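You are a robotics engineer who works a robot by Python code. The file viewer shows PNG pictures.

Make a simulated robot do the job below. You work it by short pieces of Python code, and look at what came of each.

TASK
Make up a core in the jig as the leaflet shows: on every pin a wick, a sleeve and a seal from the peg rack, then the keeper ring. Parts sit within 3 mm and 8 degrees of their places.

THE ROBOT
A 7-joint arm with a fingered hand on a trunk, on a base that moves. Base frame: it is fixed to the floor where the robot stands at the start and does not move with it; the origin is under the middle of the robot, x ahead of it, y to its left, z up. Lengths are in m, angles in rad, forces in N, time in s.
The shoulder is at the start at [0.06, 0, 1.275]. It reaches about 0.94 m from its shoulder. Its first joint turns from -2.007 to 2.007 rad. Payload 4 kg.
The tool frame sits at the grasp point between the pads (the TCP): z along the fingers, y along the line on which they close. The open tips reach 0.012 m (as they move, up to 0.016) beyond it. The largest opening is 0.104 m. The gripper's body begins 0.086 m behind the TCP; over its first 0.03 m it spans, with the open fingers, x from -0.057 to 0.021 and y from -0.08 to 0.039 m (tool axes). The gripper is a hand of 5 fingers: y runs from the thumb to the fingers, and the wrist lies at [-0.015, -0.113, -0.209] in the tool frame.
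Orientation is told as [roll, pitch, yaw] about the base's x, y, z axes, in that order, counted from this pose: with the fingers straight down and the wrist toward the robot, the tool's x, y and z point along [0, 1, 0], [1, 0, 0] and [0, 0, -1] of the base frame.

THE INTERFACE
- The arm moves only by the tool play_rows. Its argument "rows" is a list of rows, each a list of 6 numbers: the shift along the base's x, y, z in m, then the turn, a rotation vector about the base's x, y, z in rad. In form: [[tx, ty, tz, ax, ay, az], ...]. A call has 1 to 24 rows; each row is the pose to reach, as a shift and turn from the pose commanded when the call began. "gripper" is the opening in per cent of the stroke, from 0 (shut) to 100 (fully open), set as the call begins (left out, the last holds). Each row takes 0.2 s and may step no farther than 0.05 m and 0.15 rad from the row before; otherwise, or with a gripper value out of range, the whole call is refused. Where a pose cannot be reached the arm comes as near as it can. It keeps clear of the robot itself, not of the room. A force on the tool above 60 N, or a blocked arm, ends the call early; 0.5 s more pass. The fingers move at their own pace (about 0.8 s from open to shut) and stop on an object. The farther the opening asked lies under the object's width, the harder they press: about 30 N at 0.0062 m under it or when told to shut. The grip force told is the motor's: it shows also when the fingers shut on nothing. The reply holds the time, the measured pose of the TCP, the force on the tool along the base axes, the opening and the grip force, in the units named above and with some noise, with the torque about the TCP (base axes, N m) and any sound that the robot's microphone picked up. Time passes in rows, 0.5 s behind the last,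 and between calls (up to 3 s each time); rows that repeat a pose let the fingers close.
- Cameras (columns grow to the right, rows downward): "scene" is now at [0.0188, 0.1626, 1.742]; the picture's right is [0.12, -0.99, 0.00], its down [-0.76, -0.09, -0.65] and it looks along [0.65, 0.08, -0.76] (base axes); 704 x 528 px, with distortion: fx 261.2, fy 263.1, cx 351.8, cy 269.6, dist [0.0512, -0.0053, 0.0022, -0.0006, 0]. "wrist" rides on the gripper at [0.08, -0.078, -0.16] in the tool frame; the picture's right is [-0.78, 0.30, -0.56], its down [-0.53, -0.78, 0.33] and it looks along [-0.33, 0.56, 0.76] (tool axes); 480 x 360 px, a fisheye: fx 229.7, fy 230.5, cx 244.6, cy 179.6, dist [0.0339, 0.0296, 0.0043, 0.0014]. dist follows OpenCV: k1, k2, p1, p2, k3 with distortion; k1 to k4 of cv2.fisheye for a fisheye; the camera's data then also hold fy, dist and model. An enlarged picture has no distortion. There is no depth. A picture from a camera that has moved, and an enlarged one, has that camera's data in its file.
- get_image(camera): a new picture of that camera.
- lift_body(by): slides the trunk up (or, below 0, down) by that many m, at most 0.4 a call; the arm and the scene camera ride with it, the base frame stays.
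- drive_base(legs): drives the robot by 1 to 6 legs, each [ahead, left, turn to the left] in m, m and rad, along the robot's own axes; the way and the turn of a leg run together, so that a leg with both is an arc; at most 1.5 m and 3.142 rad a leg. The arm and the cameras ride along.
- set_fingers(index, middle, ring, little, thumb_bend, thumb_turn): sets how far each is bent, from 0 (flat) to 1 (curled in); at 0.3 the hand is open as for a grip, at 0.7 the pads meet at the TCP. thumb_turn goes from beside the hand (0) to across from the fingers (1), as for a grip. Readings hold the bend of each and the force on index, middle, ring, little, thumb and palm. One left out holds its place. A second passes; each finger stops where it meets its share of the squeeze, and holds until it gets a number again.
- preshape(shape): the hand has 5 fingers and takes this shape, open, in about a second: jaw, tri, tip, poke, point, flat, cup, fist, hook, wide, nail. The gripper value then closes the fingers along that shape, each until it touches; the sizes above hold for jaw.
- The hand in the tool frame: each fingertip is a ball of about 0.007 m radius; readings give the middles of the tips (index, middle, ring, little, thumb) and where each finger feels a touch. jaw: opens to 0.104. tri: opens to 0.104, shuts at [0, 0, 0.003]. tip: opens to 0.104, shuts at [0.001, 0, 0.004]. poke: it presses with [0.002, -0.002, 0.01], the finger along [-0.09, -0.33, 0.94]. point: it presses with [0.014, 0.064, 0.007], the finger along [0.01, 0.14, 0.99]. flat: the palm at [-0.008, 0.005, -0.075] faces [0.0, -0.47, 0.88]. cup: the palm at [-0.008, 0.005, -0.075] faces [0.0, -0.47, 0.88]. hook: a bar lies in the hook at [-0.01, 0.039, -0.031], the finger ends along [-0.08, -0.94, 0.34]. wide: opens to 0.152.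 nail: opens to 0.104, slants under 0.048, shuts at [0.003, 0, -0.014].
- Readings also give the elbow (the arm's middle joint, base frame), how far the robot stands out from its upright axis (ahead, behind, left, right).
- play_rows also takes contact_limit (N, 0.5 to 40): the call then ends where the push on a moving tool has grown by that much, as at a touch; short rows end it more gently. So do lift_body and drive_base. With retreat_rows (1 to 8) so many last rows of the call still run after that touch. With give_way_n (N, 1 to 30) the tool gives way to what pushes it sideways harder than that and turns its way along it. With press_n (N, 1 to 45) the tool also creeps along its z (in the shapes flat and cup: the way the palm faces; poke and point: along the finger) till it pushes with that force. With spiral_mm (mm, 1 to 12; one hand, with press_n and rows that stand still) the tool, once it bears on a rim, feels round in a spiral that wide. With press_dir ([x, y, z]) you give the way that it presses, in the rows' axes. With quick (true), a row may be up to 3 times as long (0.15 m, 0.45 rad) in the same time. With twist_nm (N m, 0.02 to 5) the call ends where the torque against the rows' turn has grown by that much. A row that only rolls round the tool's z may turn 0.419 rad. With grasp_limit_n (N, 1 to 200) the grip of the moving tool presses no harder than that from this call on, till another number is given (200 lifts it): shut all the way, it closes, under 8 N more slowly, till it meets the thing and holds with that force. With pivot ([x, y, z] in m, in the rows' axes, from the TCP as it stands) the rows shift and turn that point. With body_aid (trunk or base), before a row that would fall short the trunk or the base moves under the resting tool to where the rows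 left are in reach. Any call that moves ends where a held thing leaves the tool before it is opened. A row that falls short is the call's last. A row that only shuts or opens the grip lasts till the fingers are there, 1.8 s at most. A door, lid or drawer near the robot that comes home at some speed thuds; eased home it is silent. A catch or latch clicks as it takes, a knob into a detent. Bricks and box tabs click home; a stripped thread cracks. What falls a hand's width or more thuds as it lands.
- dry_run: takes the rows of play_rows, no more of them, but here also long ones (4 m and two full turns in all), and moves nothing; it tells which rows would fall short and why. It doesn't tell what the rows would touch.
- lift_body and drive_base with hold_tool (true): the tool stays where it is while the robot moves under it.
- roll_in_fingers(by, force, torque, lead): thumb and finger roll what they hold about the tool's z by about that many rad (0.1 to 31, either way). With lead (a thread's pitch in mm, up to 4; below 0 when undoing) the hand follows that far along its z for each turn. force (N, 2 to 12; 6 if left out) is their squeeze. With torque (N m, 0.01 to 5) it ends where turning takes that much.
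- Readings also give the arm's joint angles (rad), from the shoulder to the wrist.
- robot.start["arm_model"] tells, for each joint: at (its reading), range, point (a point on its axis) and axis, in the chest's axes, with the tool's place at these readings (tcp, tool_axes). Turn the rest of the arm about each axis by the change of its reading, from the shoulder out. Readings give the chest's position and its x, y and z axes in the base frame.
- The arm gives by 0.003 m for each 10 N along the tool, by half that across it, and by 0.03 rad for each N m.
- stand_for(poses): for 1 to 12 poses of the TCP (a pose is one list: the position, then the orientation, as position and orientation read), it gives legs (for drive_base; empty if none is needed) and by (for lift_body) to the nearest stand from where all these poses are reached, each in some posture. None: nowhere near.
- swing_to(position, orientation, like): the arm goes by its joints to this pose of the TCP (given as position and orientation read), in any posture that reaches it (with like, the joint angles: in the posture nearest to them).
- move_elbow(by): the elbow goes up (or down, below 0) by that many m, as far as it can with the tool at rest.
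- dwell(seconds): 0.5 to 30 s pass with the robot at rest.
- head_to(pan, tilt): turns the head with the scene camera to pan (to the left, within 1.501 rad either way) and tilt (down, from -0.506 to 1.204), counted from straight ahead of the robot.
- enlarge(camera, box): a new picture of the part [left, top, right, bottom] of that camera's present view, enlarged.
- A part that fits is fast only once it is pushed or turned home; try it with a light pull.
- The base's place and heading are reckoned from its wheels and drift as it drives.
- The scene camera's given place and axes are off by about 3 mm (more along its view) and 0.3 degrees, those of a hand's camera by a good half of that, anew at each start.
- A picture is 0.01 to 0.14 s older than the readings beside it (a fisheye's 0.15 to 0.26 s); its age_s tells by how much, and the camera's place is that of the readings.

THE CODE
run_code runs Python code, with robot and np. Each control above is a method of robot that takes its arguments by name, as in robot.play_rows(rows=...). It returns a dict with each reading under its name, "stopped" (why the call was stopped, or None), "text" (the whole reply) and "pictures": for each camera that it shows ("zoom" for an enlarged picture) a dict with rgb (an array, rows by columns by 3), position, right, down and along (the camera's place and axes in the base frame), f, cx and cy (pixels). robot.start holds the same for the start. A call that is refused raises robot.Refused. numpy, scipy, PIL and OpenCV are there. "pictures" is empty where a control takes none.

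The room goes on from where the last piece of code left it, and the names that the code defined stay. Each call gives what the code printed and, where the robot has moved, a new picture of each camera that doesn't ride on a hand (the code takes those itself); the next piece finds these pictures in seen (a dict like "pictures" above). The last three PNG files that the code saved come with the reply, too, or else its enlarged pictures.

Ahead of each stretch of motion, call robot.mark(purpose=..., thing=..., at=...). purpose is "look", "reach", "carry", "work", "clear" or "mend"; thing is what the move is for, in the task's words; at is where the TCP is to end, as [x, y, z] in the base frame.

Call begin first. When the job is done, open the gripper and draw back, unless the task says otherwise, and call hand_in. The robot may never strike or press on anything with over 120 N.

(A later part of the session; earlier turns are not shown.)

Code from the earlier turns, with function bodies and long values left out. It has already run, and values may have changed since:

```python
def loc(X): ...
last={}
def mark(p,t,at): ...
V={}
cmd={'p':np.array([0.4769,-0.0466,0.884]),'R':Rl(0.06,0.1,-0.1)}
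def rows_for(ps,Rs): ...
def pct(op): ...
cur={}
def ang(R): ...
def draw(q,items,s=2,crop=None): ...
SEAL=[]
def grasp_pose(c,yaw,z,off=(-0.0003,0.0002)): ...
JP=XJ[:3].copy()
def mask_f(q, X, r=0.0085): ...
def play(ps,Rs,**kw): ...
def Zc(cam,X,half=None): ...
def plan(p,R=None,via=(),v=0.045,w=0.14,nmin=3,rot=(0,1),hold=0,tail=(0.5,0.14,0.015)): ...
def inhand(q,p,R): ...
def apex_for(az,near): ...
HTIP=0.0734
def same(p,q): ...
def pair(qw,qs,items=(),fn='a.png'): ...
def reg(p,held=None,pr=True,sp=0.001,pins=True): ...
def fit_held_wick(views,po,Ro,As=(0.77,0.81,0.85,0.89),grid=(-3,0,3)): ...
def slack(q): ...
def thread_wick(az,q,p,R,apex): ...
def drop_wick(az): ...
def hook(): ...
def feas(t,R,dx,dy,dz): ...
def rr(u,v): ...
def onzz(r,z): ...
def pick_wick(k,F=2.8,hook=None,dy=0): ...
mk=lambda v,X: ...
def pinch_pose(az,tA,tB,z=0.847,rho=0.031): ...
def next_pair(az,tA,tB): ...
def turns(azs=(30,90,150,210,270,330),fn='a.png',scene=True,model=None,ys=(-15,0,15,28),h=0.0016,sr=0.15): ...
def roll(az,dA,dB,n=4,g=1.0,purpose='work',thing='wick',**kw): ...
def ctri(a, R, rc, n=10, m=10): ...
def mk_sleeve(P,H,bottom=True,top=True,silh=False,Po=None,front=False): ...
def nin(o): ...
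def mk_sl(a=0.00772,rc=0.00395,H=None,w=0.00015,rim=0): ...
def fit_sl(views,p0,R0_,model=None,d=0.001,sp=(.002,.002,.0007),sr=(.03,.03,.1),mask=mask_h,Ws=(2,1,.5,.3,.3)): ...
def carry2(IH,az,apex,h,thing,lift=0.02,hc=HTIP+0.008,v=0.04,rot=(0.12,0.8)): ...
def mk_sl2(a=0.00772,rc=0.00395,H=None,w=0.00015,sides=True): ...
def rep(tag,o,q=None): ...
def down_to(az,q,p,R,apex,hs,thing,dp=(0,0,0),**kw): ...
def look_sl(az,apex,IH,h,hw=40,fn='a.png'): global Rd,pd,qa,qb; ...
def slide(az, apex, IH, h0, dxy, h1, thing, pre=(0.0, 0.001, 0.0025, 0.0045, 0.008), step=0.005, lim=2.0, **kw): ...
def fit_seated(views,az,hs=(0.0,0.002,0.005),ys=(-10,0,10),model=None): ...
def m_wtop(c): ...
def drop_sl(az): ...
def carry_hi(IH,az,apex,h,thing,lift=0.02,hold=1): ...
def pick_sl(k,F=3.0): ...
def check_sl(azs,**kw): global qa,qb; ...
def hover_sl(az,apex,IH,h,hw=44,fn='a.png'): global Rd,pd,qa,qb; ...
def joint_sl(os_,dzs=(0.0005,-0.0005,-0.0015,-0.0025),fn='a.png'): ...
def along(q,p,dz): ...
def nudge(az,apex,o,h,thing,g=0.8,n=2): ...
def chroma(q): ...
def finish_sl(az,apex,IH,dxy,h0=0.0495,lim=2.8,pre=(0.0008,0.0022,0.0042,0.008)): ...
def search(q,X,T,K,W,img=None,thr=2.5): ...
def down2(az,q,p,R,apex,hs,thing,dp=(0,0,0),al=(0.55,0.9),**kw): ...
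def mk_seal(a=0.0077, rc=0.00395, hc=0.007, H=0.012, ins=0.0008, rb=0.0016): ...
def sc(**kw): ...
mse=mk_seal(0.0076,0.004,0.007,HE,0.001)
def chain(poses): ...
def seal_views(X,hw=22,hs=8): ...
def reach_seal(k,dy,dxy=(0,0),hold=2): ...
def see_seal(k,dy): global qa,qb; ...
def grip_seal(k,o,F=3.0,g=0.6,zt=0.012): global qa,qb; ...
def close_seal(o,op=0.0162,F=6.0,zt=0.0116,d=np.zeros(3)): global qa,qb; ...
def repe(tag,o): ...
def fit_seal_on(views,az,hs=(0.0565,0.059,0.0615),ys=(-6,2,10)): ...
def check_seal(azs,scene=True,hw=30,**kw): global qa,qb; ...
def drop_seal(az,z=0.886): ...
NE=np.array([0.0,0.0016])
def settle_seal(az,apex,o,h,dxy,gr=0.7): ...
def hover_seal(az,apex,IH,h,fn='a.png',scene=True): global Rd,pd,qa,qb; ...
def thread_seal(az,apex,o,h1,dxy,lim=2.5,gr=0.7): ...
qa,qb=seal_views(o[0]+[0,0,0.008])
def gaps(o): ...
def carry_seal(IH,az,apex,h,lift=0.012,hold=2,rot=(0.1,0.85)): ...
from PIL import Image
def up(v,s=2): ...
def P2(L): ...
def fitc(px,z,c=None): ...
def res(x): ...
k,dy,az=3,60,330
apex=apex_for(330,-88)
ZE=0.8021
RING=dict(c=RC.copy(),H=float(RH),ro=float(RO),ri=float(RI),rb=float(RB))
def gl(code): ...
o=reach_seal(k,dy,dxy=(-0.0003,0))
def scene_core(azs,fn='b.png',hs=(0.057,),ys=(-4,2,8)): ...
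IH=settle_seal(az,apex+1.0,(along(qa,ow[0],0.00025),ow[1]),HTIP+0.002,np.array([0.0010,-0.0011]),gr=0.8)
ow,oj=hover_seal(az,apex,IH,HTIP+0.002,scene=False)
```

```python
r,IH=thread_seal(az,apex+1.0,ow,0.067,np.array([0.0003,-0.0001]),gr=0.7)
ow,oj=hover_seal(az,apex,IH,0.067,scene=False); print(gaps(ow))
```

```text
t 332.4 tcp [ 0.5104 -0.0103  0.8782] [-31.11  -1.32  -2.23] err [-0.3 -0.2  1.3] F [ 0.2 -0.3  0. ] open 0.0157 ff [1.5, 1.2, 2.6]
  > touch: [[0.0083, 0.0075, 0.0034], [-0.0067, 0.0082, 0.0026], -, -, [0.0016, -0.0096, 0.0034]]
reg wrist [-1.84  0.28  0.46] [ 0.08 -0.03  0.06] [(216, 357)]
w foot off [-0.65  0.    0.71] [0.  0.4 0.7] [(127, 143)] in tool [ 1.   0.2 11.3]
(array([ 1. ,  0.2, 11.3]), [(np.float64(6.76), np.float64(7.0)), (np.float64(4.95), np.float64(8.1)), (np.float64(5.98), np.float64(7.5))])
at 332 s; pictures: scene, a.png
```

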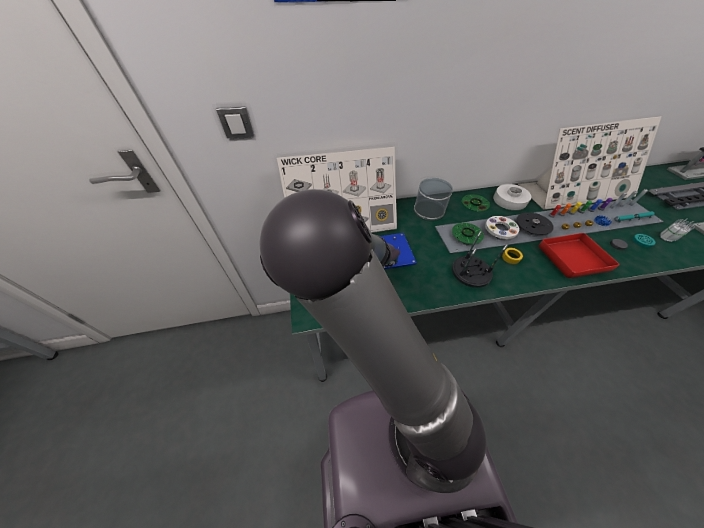

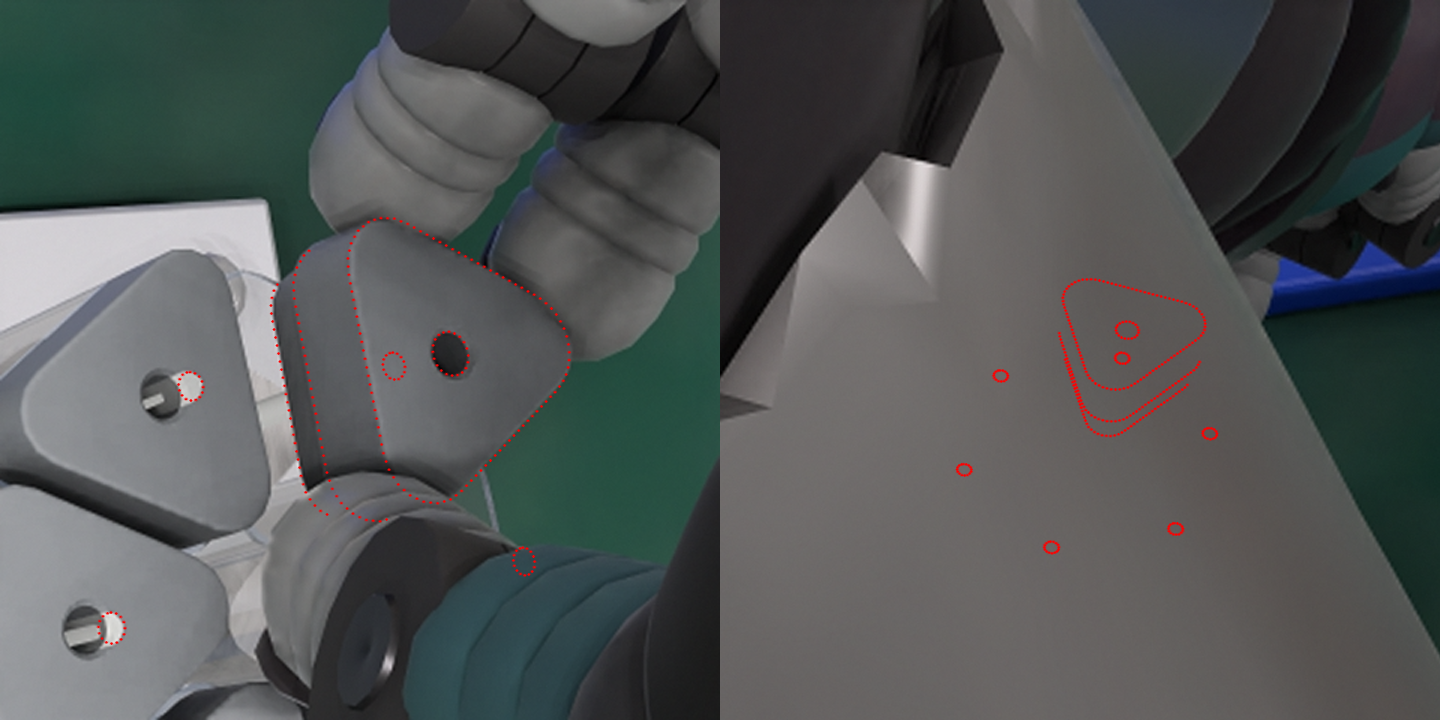

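```python
drop_seal(330,z=0.887); check_seal([330,30,90],scene=False)
```

```text
t 334.7 tcp [ 0.5095 -0.0106  0.885 ] [-31.11  -1.32  -2.23] err [-1.2 -0.5 -2. ] F [ 0.3 -1.2  0.2] open 0.0231 ff [0.0, 0.0, 0.0]
seal 330 foot height 56.3 off [-0. -0.] turn [ 1.  -0.3  5.5] [(92, 143)]
seal 30 foot height 56.3 off [ 0.3 -0.3] turn [ 0.2 -0.3  3.7] [(148, 215)]
seal 90 foot height 56.7 off [ 0.2 -0. ] turn [ 1.9 -0.5  2.6] [(161, 195)]
at 335 s; pictures: scene, a.png, b.png
```

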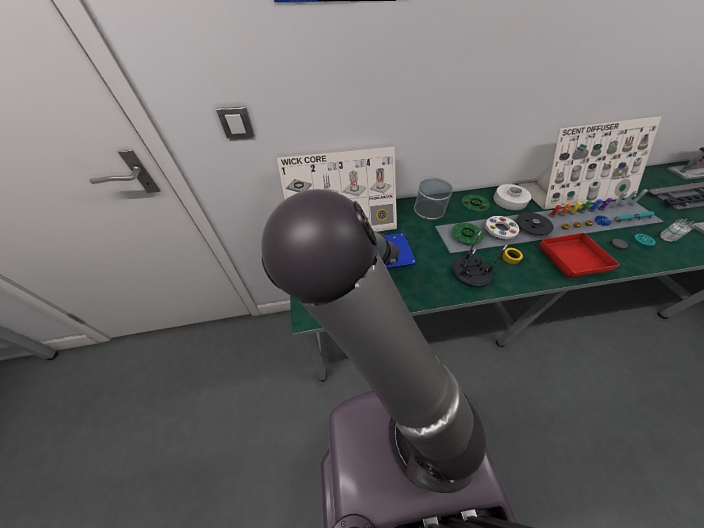

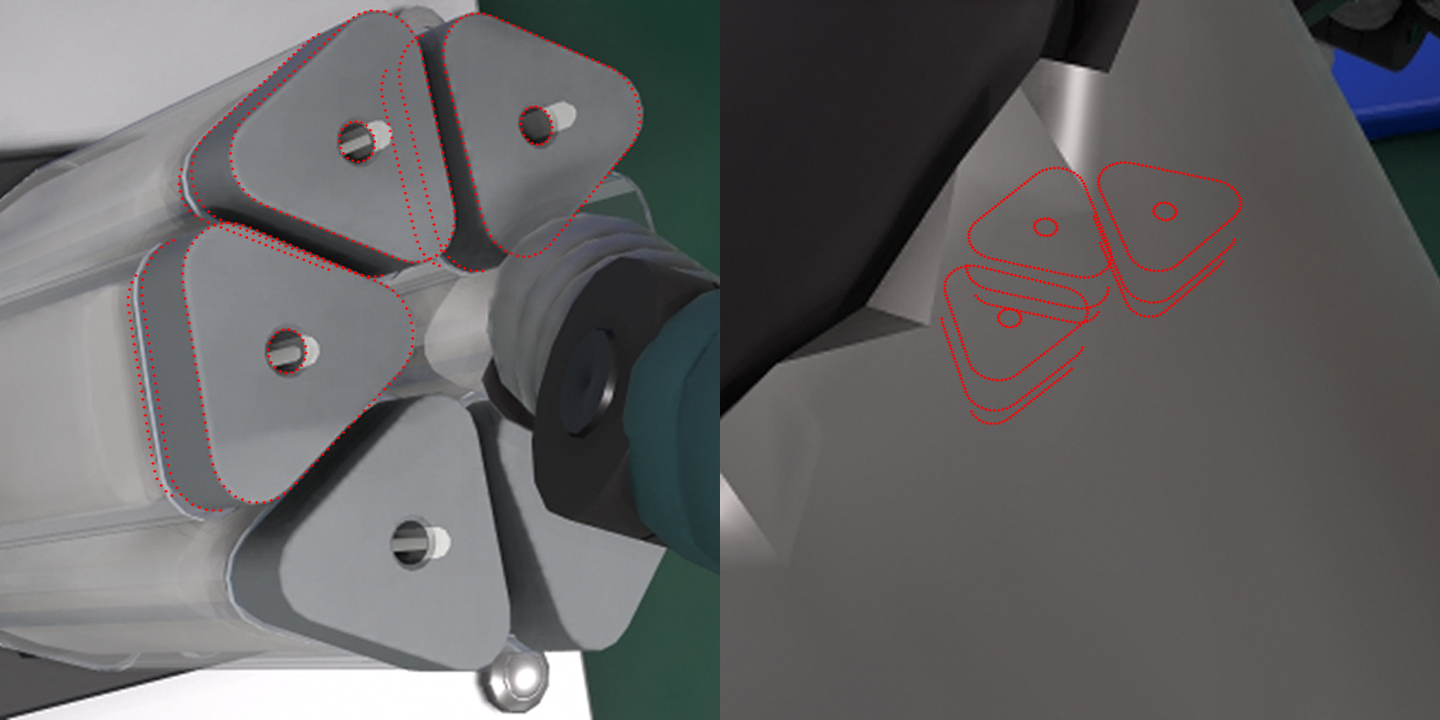

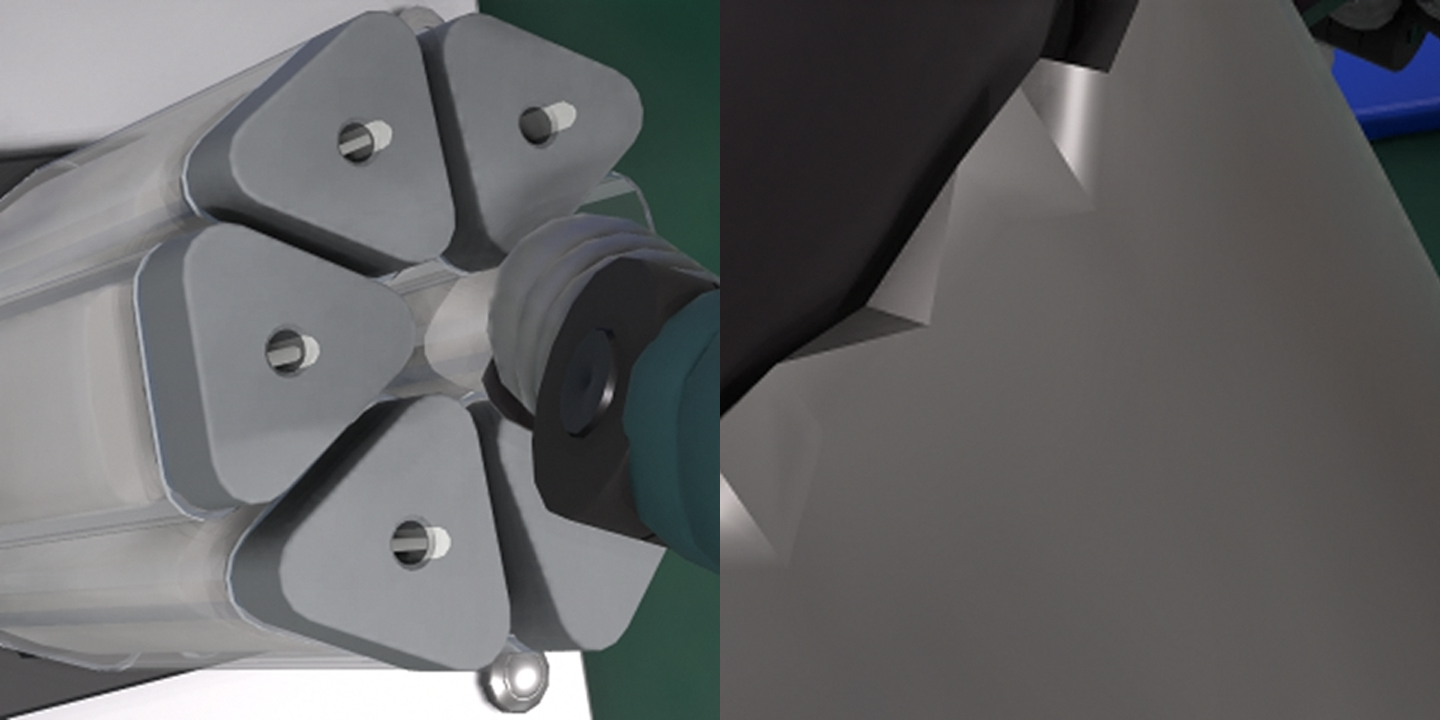

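```python
def reach_seal(k,dy,dxy=(0,0),hold=2):
    yaw=ang(SEAL[k][1])[2]+dy; t,R=grasp_pose(SEAL[k][0],yaw,ZE,NE+dxy); p0=cmd['p'].copy(); u=(t-p0)[:2]/np.linalg.norm((t-p0)[:2])
    via=[np.r_[p0[:2]+u*0.003,0.893],np.r_[p0[:2]+u*0.065,0.894],np.r_[t[:2]-u*0.004,0.835],t+[0,0,0.016]]
    ps,Rs=plan(t,R,via=via,rot=(0.1,0.8),v=0.04,w=0.149,hold=hold)
    d=robot.dry_run(rows=rows_for(ps,Rs))['text']
    if not d.startswith('every'): raise Exception(d)
    mark('reach','seal',t); play(ps,Rs,gripper=pct(0.025))
    return see_seal(k,dy)
k,dy,az=4,-60,270; apex=apex_for(270,-28); print(apex,np.round(loc(last['elbow']),3))
ZE=0.8023
o=reach_seal(k,dy,dxy=(-0.0003,0)); print(np.round(loc(last['elbow']),3),last['joint angles'])
```

```text
-27.756042053734063 [0.183 0.151 1.347]
t 337.3 tcp [ 0.6254 -0.0807  0.8046] [-58.84  -0.11   0.  ] err [0.2 0.1 2.3] F [-0.3 -0.2 -0. ] open 0.0258 ff [0.0, 0.0, 0.0]
seal foot in tool [-1.9  1.  14.9] yaw 0.3 [(145, 184)] sd [0.11 0.34 0.5  0.27 0.28 0.54]
[0.317 0.164 1.226] [-0.562, 1.054, -0.815, 1.583, 0.218, 0.414, 1.019]
at 337 s; pictures: scene, a.png
```

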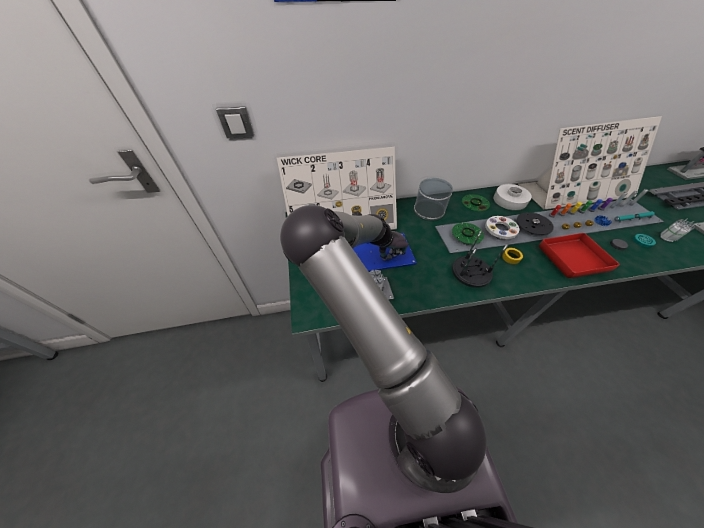

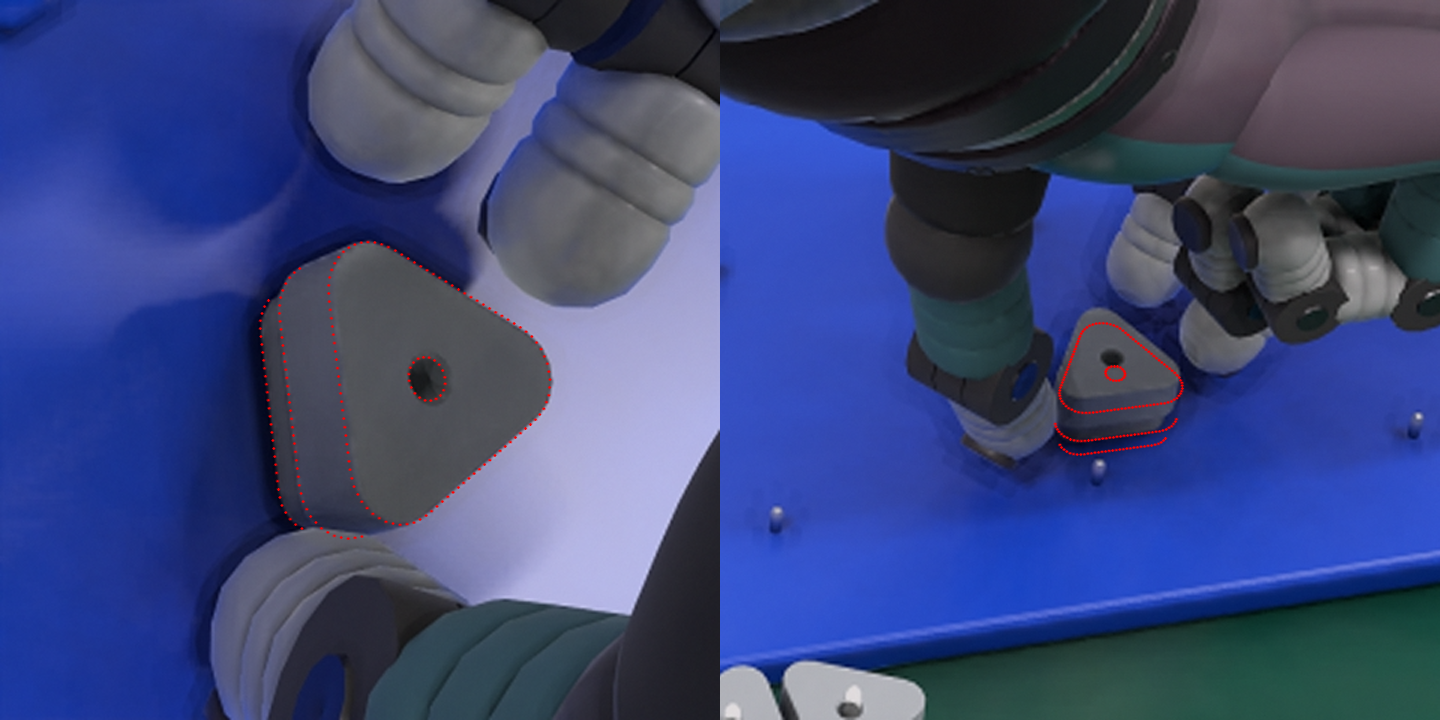

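```python
d_=cmd['R']@np.array([-0.0013,-0.0001,0])+[0,0,-0.0023]; t_=cmd['p']+d_; mark('reach','seal',t_)
play([t_,t_,t_],[cmd['R']]*3)
qa,qb=seal_views(o[0]+[0,0,0.008]); dzz=cur['p'][2]-cmd['p'][2]
o=fit_sl([qa],np.r_[o[0][:2],0.789-dzz],o[1],mse,sp=(.002,.002,.0005),sr=(.005,.005,.1),mask=mask_f); print(np.round(inhand(qa,o[0],o[1])[0]*1000,1),o[2]['in']); pair(qa,qb,[(mse,o[0],o[1])])
```

```text
t 338.0 tcp [ 0.6243 -0.0827  0.8016] [-58.84  -0.11   0.  ] err [ 0.2 -1.3  1.6] F [ 0.  -0.1  0.4] open 0.0258 ff [0.0, 0.0, 0.0]
[-0.8  1.6 12.8] [(148, 196)]
at 338 s; pictures: scene, a.png
```

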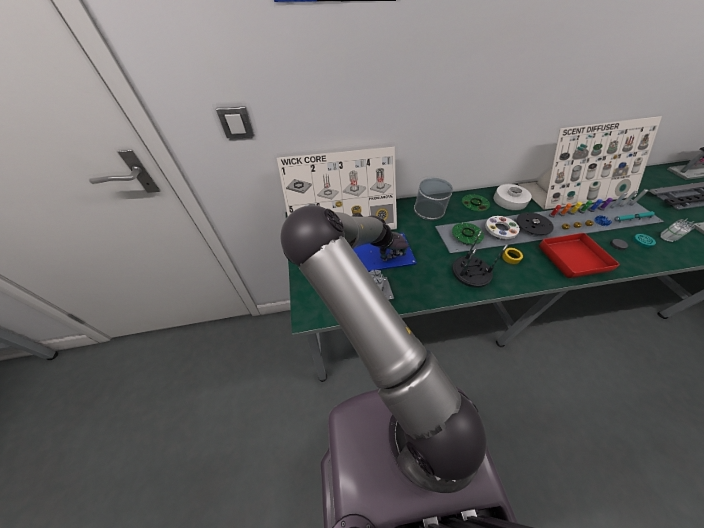

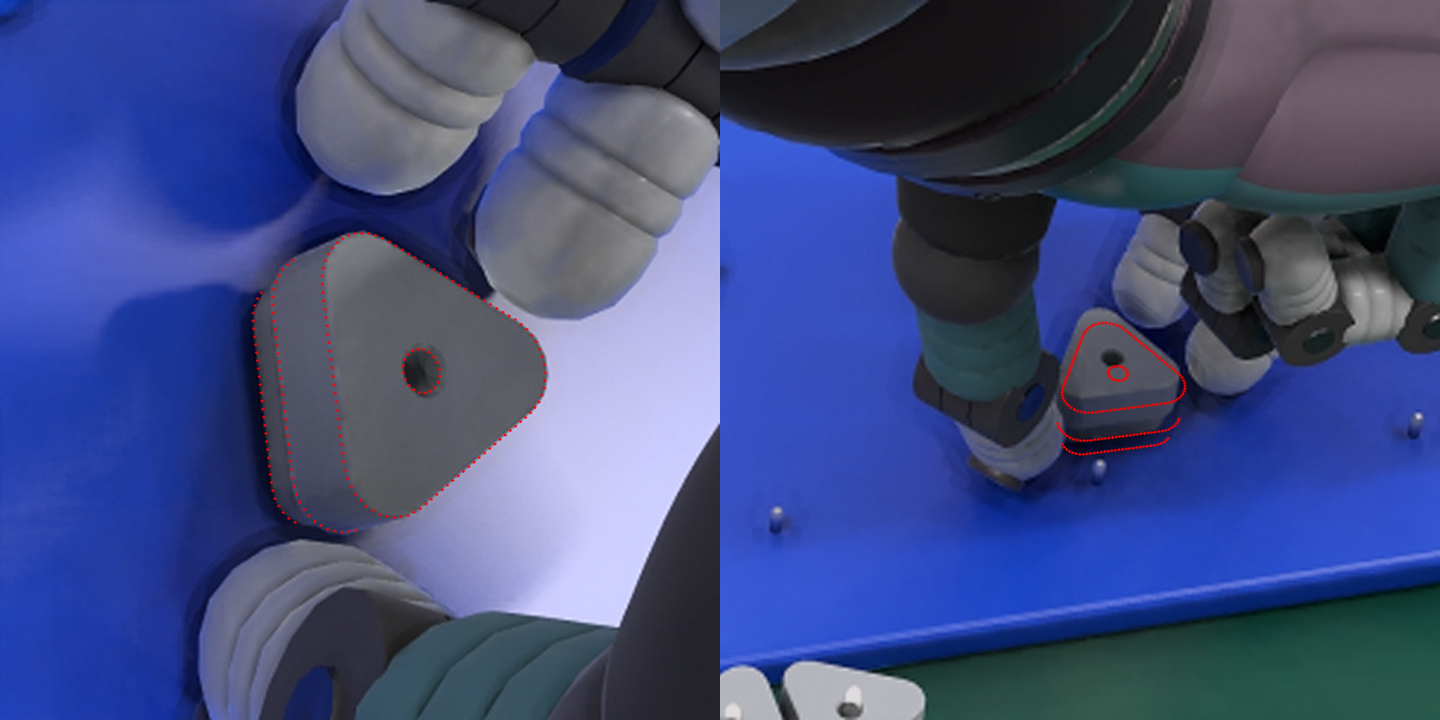

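```python
IH=close_seal(o,op=0.0153,F=3.5,zt=0.0124); print(gaps((qa['tcp']+qa['R']@IH[0],qa['R']@IH[1])))
```

```text
t 339.3 tcp [ 0.6243 -0.0827  0.8016] [-58.84  -0.11   0.  ] err [ 0.2 -1.3  1.6] F [-0.  0.  0.] open 0.0176 ff [1.1, 1.0, 2.1]
  > touch: [[0.0077, 0.0101, 0.0042], [-0.0056, 0.0085, 0.0039], -, -, [0.0016, -0.0098, 0.0029]]
[[0.0096, 0.0158, 0.0036], [-0.0091, 0.0135, 0.0047], [0.0005, -0.0146, 0.0035]]
held [ 0.3  2.7 12.3] turn [0.6 1.1 0.1] [(101, 130)] sd [0.2  0.39 0.58 0.79 1.01 0.96]
(array([ 0.3,  2.7, 12.3]), [(np.float64(5.66), np.float64(9.1)), (np.float64(3.83), np.float64(7.7)), (np.float64(6.3), np.float64(8.5))])
at 339 s; pictures: scene, a.png
```

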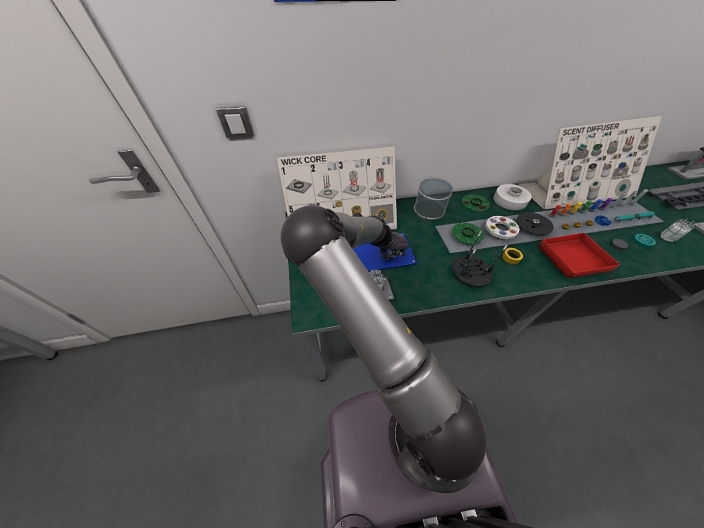

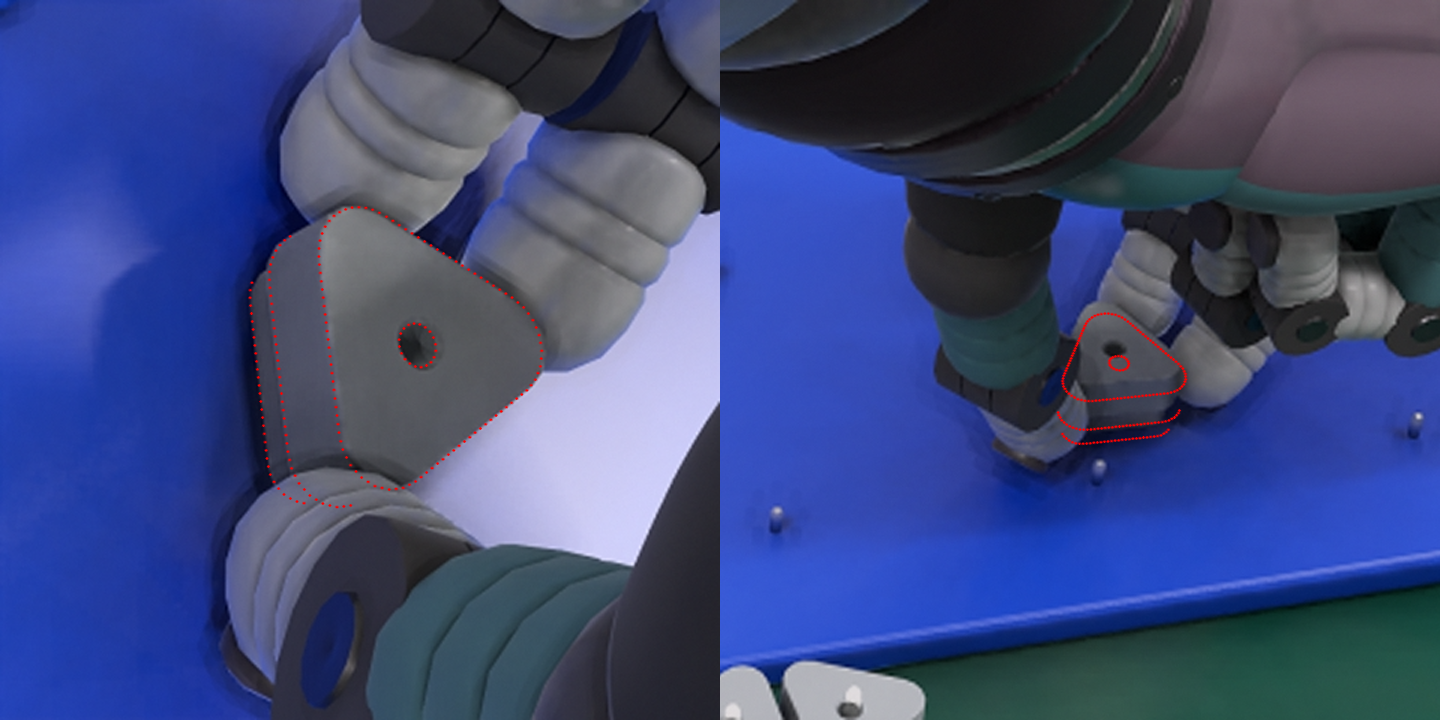

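```python
IH=(np.array([0.0007,0.0020,0.0115]),IH[1])
r=carry_seal(IH,az,apex-0.5,HTIP+0.004); ow,oj=hover_seal(az,apex,IH,HTIP+0.004,scene=False); print(gaps(ow),last['joint angles'],np.round(loc(last['elbow']),3))
```

```text
14 rows [-87.3   0.3   0.6]
t 342.2 tcp [ 0.4949 -0.0171  0.8881] [-87.55   0.4    0.69] err [0.4 0.2 0.9] F [-0.2  0.  -0.4] open 0.0177 ff [1.3, 1.0, 2.3]
  > touch: [[0.0081, 0.0095, 0.0029], [-0.0073, 0.0097, 0.004], -, -, [0.0026, -0.0088, 0.0033]]
reg wrist [-0.85 -0.45  0.86] [-0.02 -0.09 -0.07] [(174, 341)]
w foot off [-0.78 -0.72  0.88] [ 0.8 -0.1 -1.1] [(93, 140)] in tool [ 0.9  2.3 11.5]
(array([ 0.9,  2.3, 11.5]), [(np.float64(5.79), np.float64(8.4)), (np.float64(4.41), np.float64(7.1)), (np.float64(6.53), np.float64(8.9))]) [-1.044, 0.913, -1.145, 1.852, 0.225, 0.843, 1.477] [0.201 0.241 1.267]
at 342 s; pictures: scene, a.png
```

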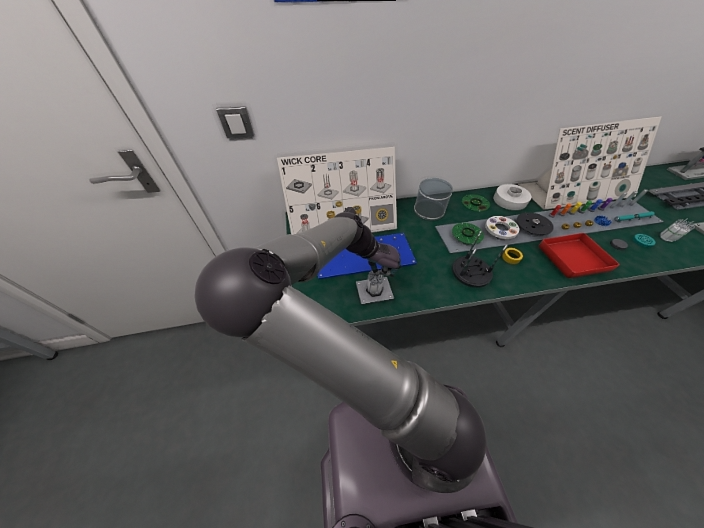

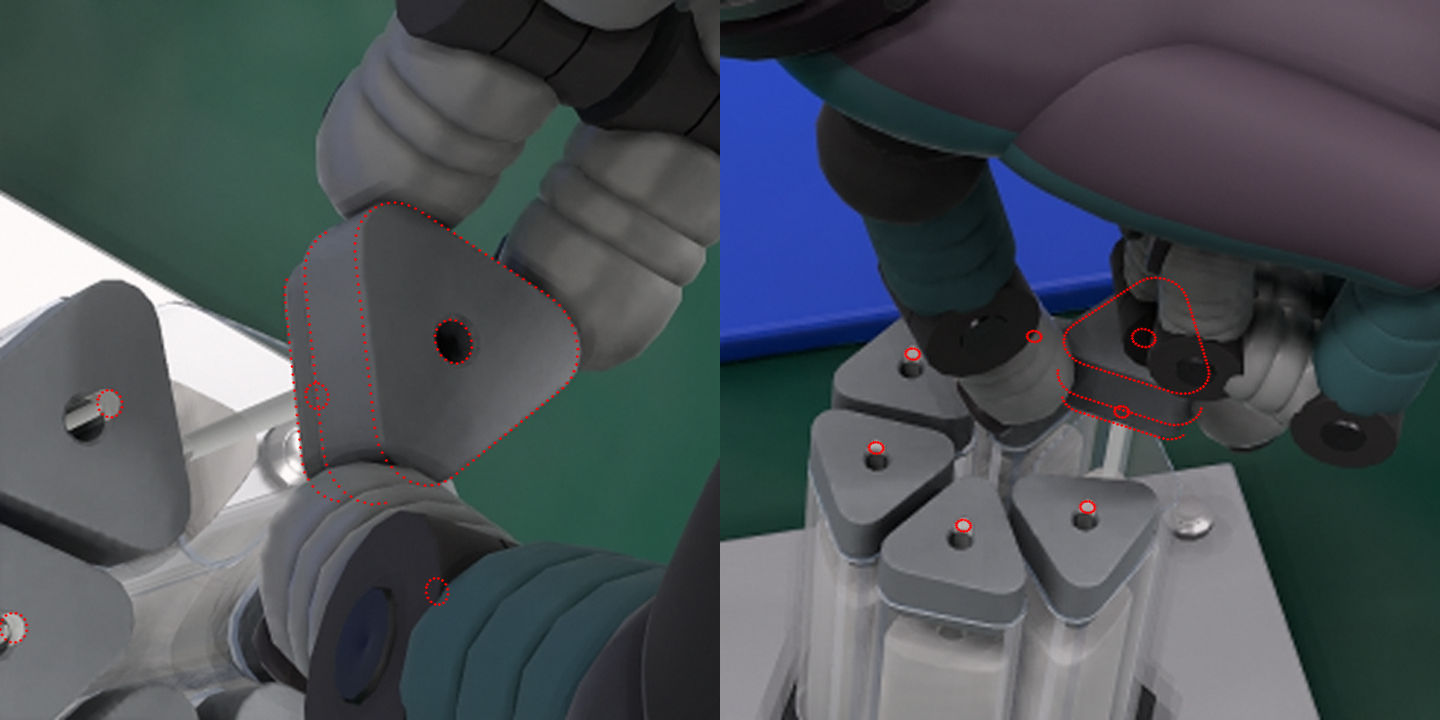

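```python
ow,oj=hover_seal(az,apex,IH,HTIP+0.004,scene=True); print(gaps(ow),gaps(oj))
```

```text
reg wrist [-0.84 -0.45  0.85] [-0.01 -0.08 -0.07] [(173, 341)]
w foot off [-0.76 -0.7   0.88] [ 0.9 -0.1 -1.1] [(96, 140)] in tool [ 0.9  2.3 11.5]
j foot off [-0.66 -0.27  1.4 ] [ 1.8  0.6 -1.4] [(87, 131), (60, 165)] in tool [ 1.   1.9 11. ]
j2 foot off [-0.66 -0.26  1.41] [ 1.8  0.6 -1.4] [(87, 131), (59, 165)] in tool [ 1.   1.8 11. ]
(array([ 0.9,  2.3, 11.5]), [(np.float64(5.79), np.float64(8.4)), (np.float64(4.42), np.float64(7.1)), (np.float64(6.52), np.float64(8.9))]) (array([ 1. ,  1.9, 11. ]), [(np.float64(6.02), np.float64(8.2)), (np.float64(4.84), np.float64(6.6)), (np.float64(6.23), np.float64(8.1))])
at 342 s; pictures: a.png
```

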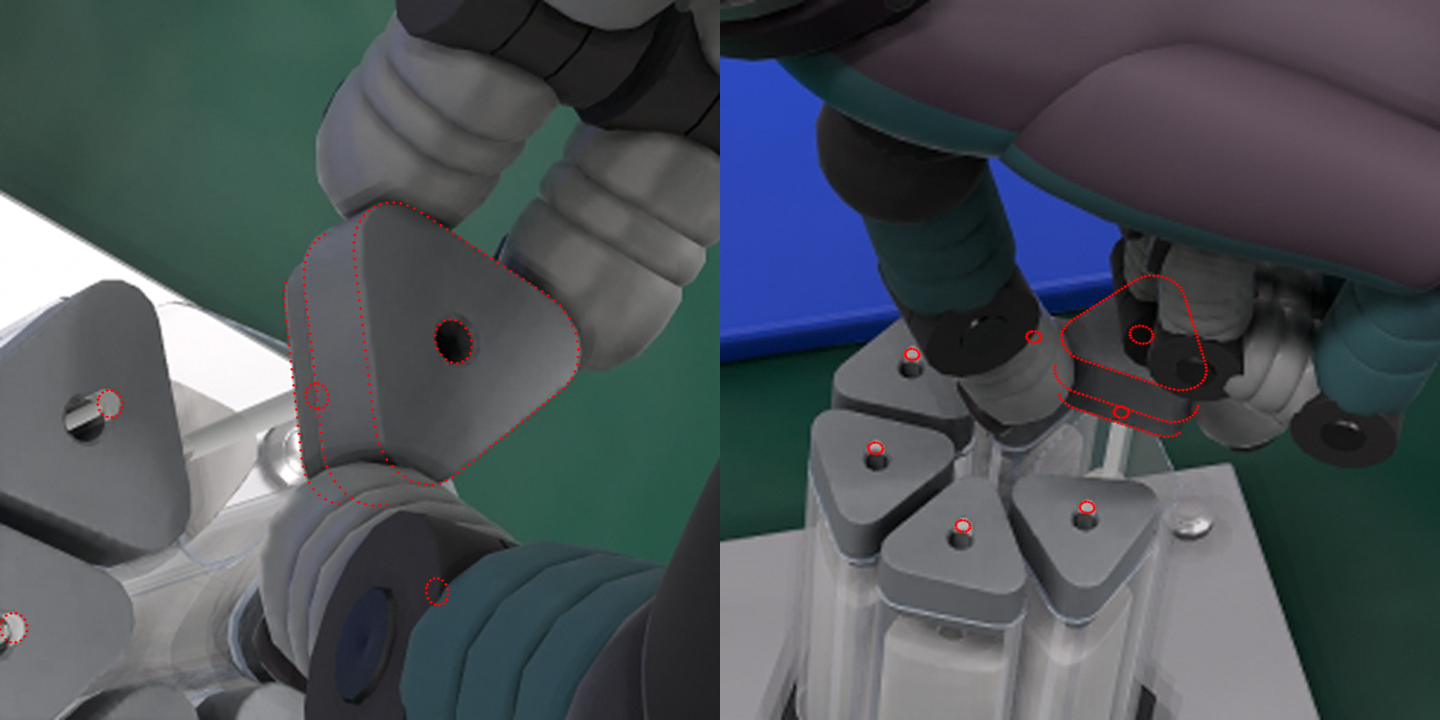

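```python
r,IH=thread_seal(az,apex-0.5,oj,0.067,np.array([0.00045,0.0002]),gr=0.7)
ow,oj=hover_seal(az,apex,IH,0.067,scene=True); print(gaps(ow))
```

```text
t 344.2 tcp [ 0.4941 -0.0173  0.8757] [-86.92  -0.86   0.8 ] err [-0.8 -0.7  0.3] F [ 0.5 -0.4  1. ] open 0.0158 ff [1.7, 1.0, 4.7]
  > touch: [[0.0087, 0.0102, 0.0046], [-0.0057, 0.009, 0.0037], -, -, [-0.0007, -0.0125, 0.0044]]
reg wrist [-0.96  0.22  0.26] [ 0.06 -0.04 -0.07] [(202, 314)]
w foot off [-0.2   0.26 -0.61] [ 0.2  1.3 -2.1] [(124, 155)] in tool [ 1.1  2.1 11. ]
j foot off [-0.28 -0.02 -0.98] [-0.3  0.9 -1.9] [(97, 129), (46, 164)] in tool [ 1.   2.4 11.3]
j2 foot off [-0.29  0.03 -0.94] [-0.1  0.9 -2. ] [(96, 129), (46, 164)] in tool [ 1.   2.4 11.3]
(array([ 1.1,  2.1, 11. ]), [(np.float64(5.93), np.float64(7.6)), (np.float64(4.78), np.float64(6.4)), (np.float64(6.13), np.float64(6.7))])
at 344 s; pictures: scene, a.png
```

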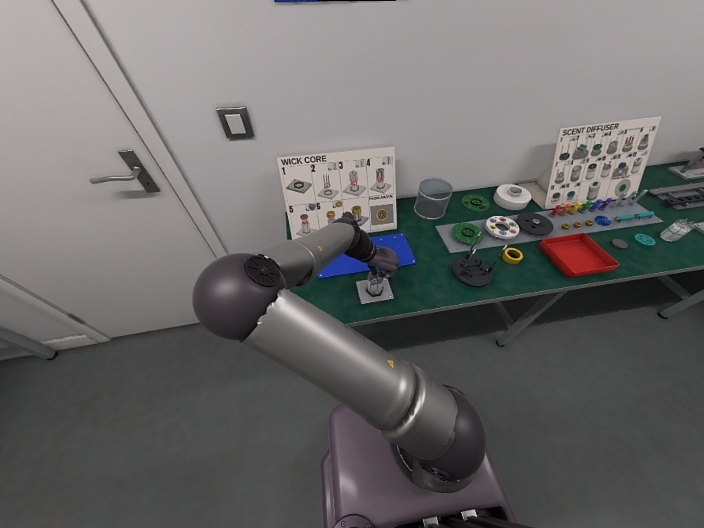

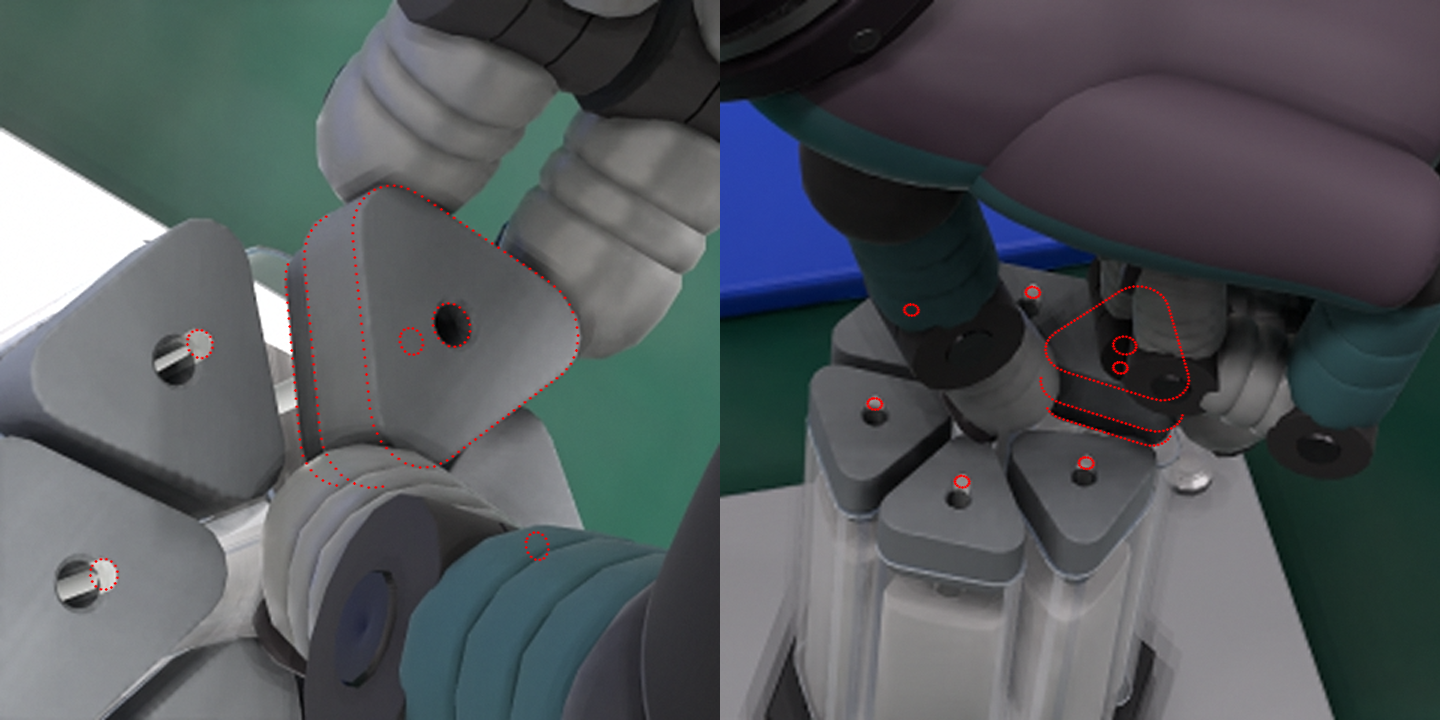

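```python
p0=cmd['p'].copy(); t_=np.r_[p0[:2],0.889]; mark('clear','seal',t_)
play([p0+(t_-p0)*s_ for s_ in (0.07,0.17,0.6,0.92,1,1)],[cmd['R']]*6,gripper=pct(0.022))
check_seal([270,330,30,90,150,210],scene=True,hw=36,hs=(0.0565,0.059),ys=(-4,2,8))
```

```text
t 345.8 tcp [ 0.4957 -0.016   0.8897] [-86.92  -0.86   0.8 ] err [0.7 0.6 0.7] F [ 0.2 -0.5 -0.9] open 0.0209 ff [0.0, 0.0, 0.0]
seal 270 foot height 57.2 off [0.1 0.3] turn [-0.1 -0.9  8.3] [(96, 148), (76, 167)]
seal 330 foot height 57.2 off [-0.3  0.3] turn [1.2 2.  4.7] [(120, 214), (44, 102)]
seal 30 foot height 57.6 off [-0.3  0.6] turn [ 1.1 -1.3  3.3] [(125, 192), (36, 100)]
seal 90 foot height 57.4 off [0.5 0. ] turn [-0.8 -0.   5.8] [(146, 195), (91, 218)]
seal 150 foot height 57.2 off [-0.2 -0. ] turn [-1.  -1.5 15. ] [(54, 115), (118, 198)]
seal 210 foot height 57.5 off [-0.   0.2] turn [ 1.3 -0.3 14. ] [(15, 17), (126, 218)]
at 346 s; pictures: scene, a.png, b.png
```

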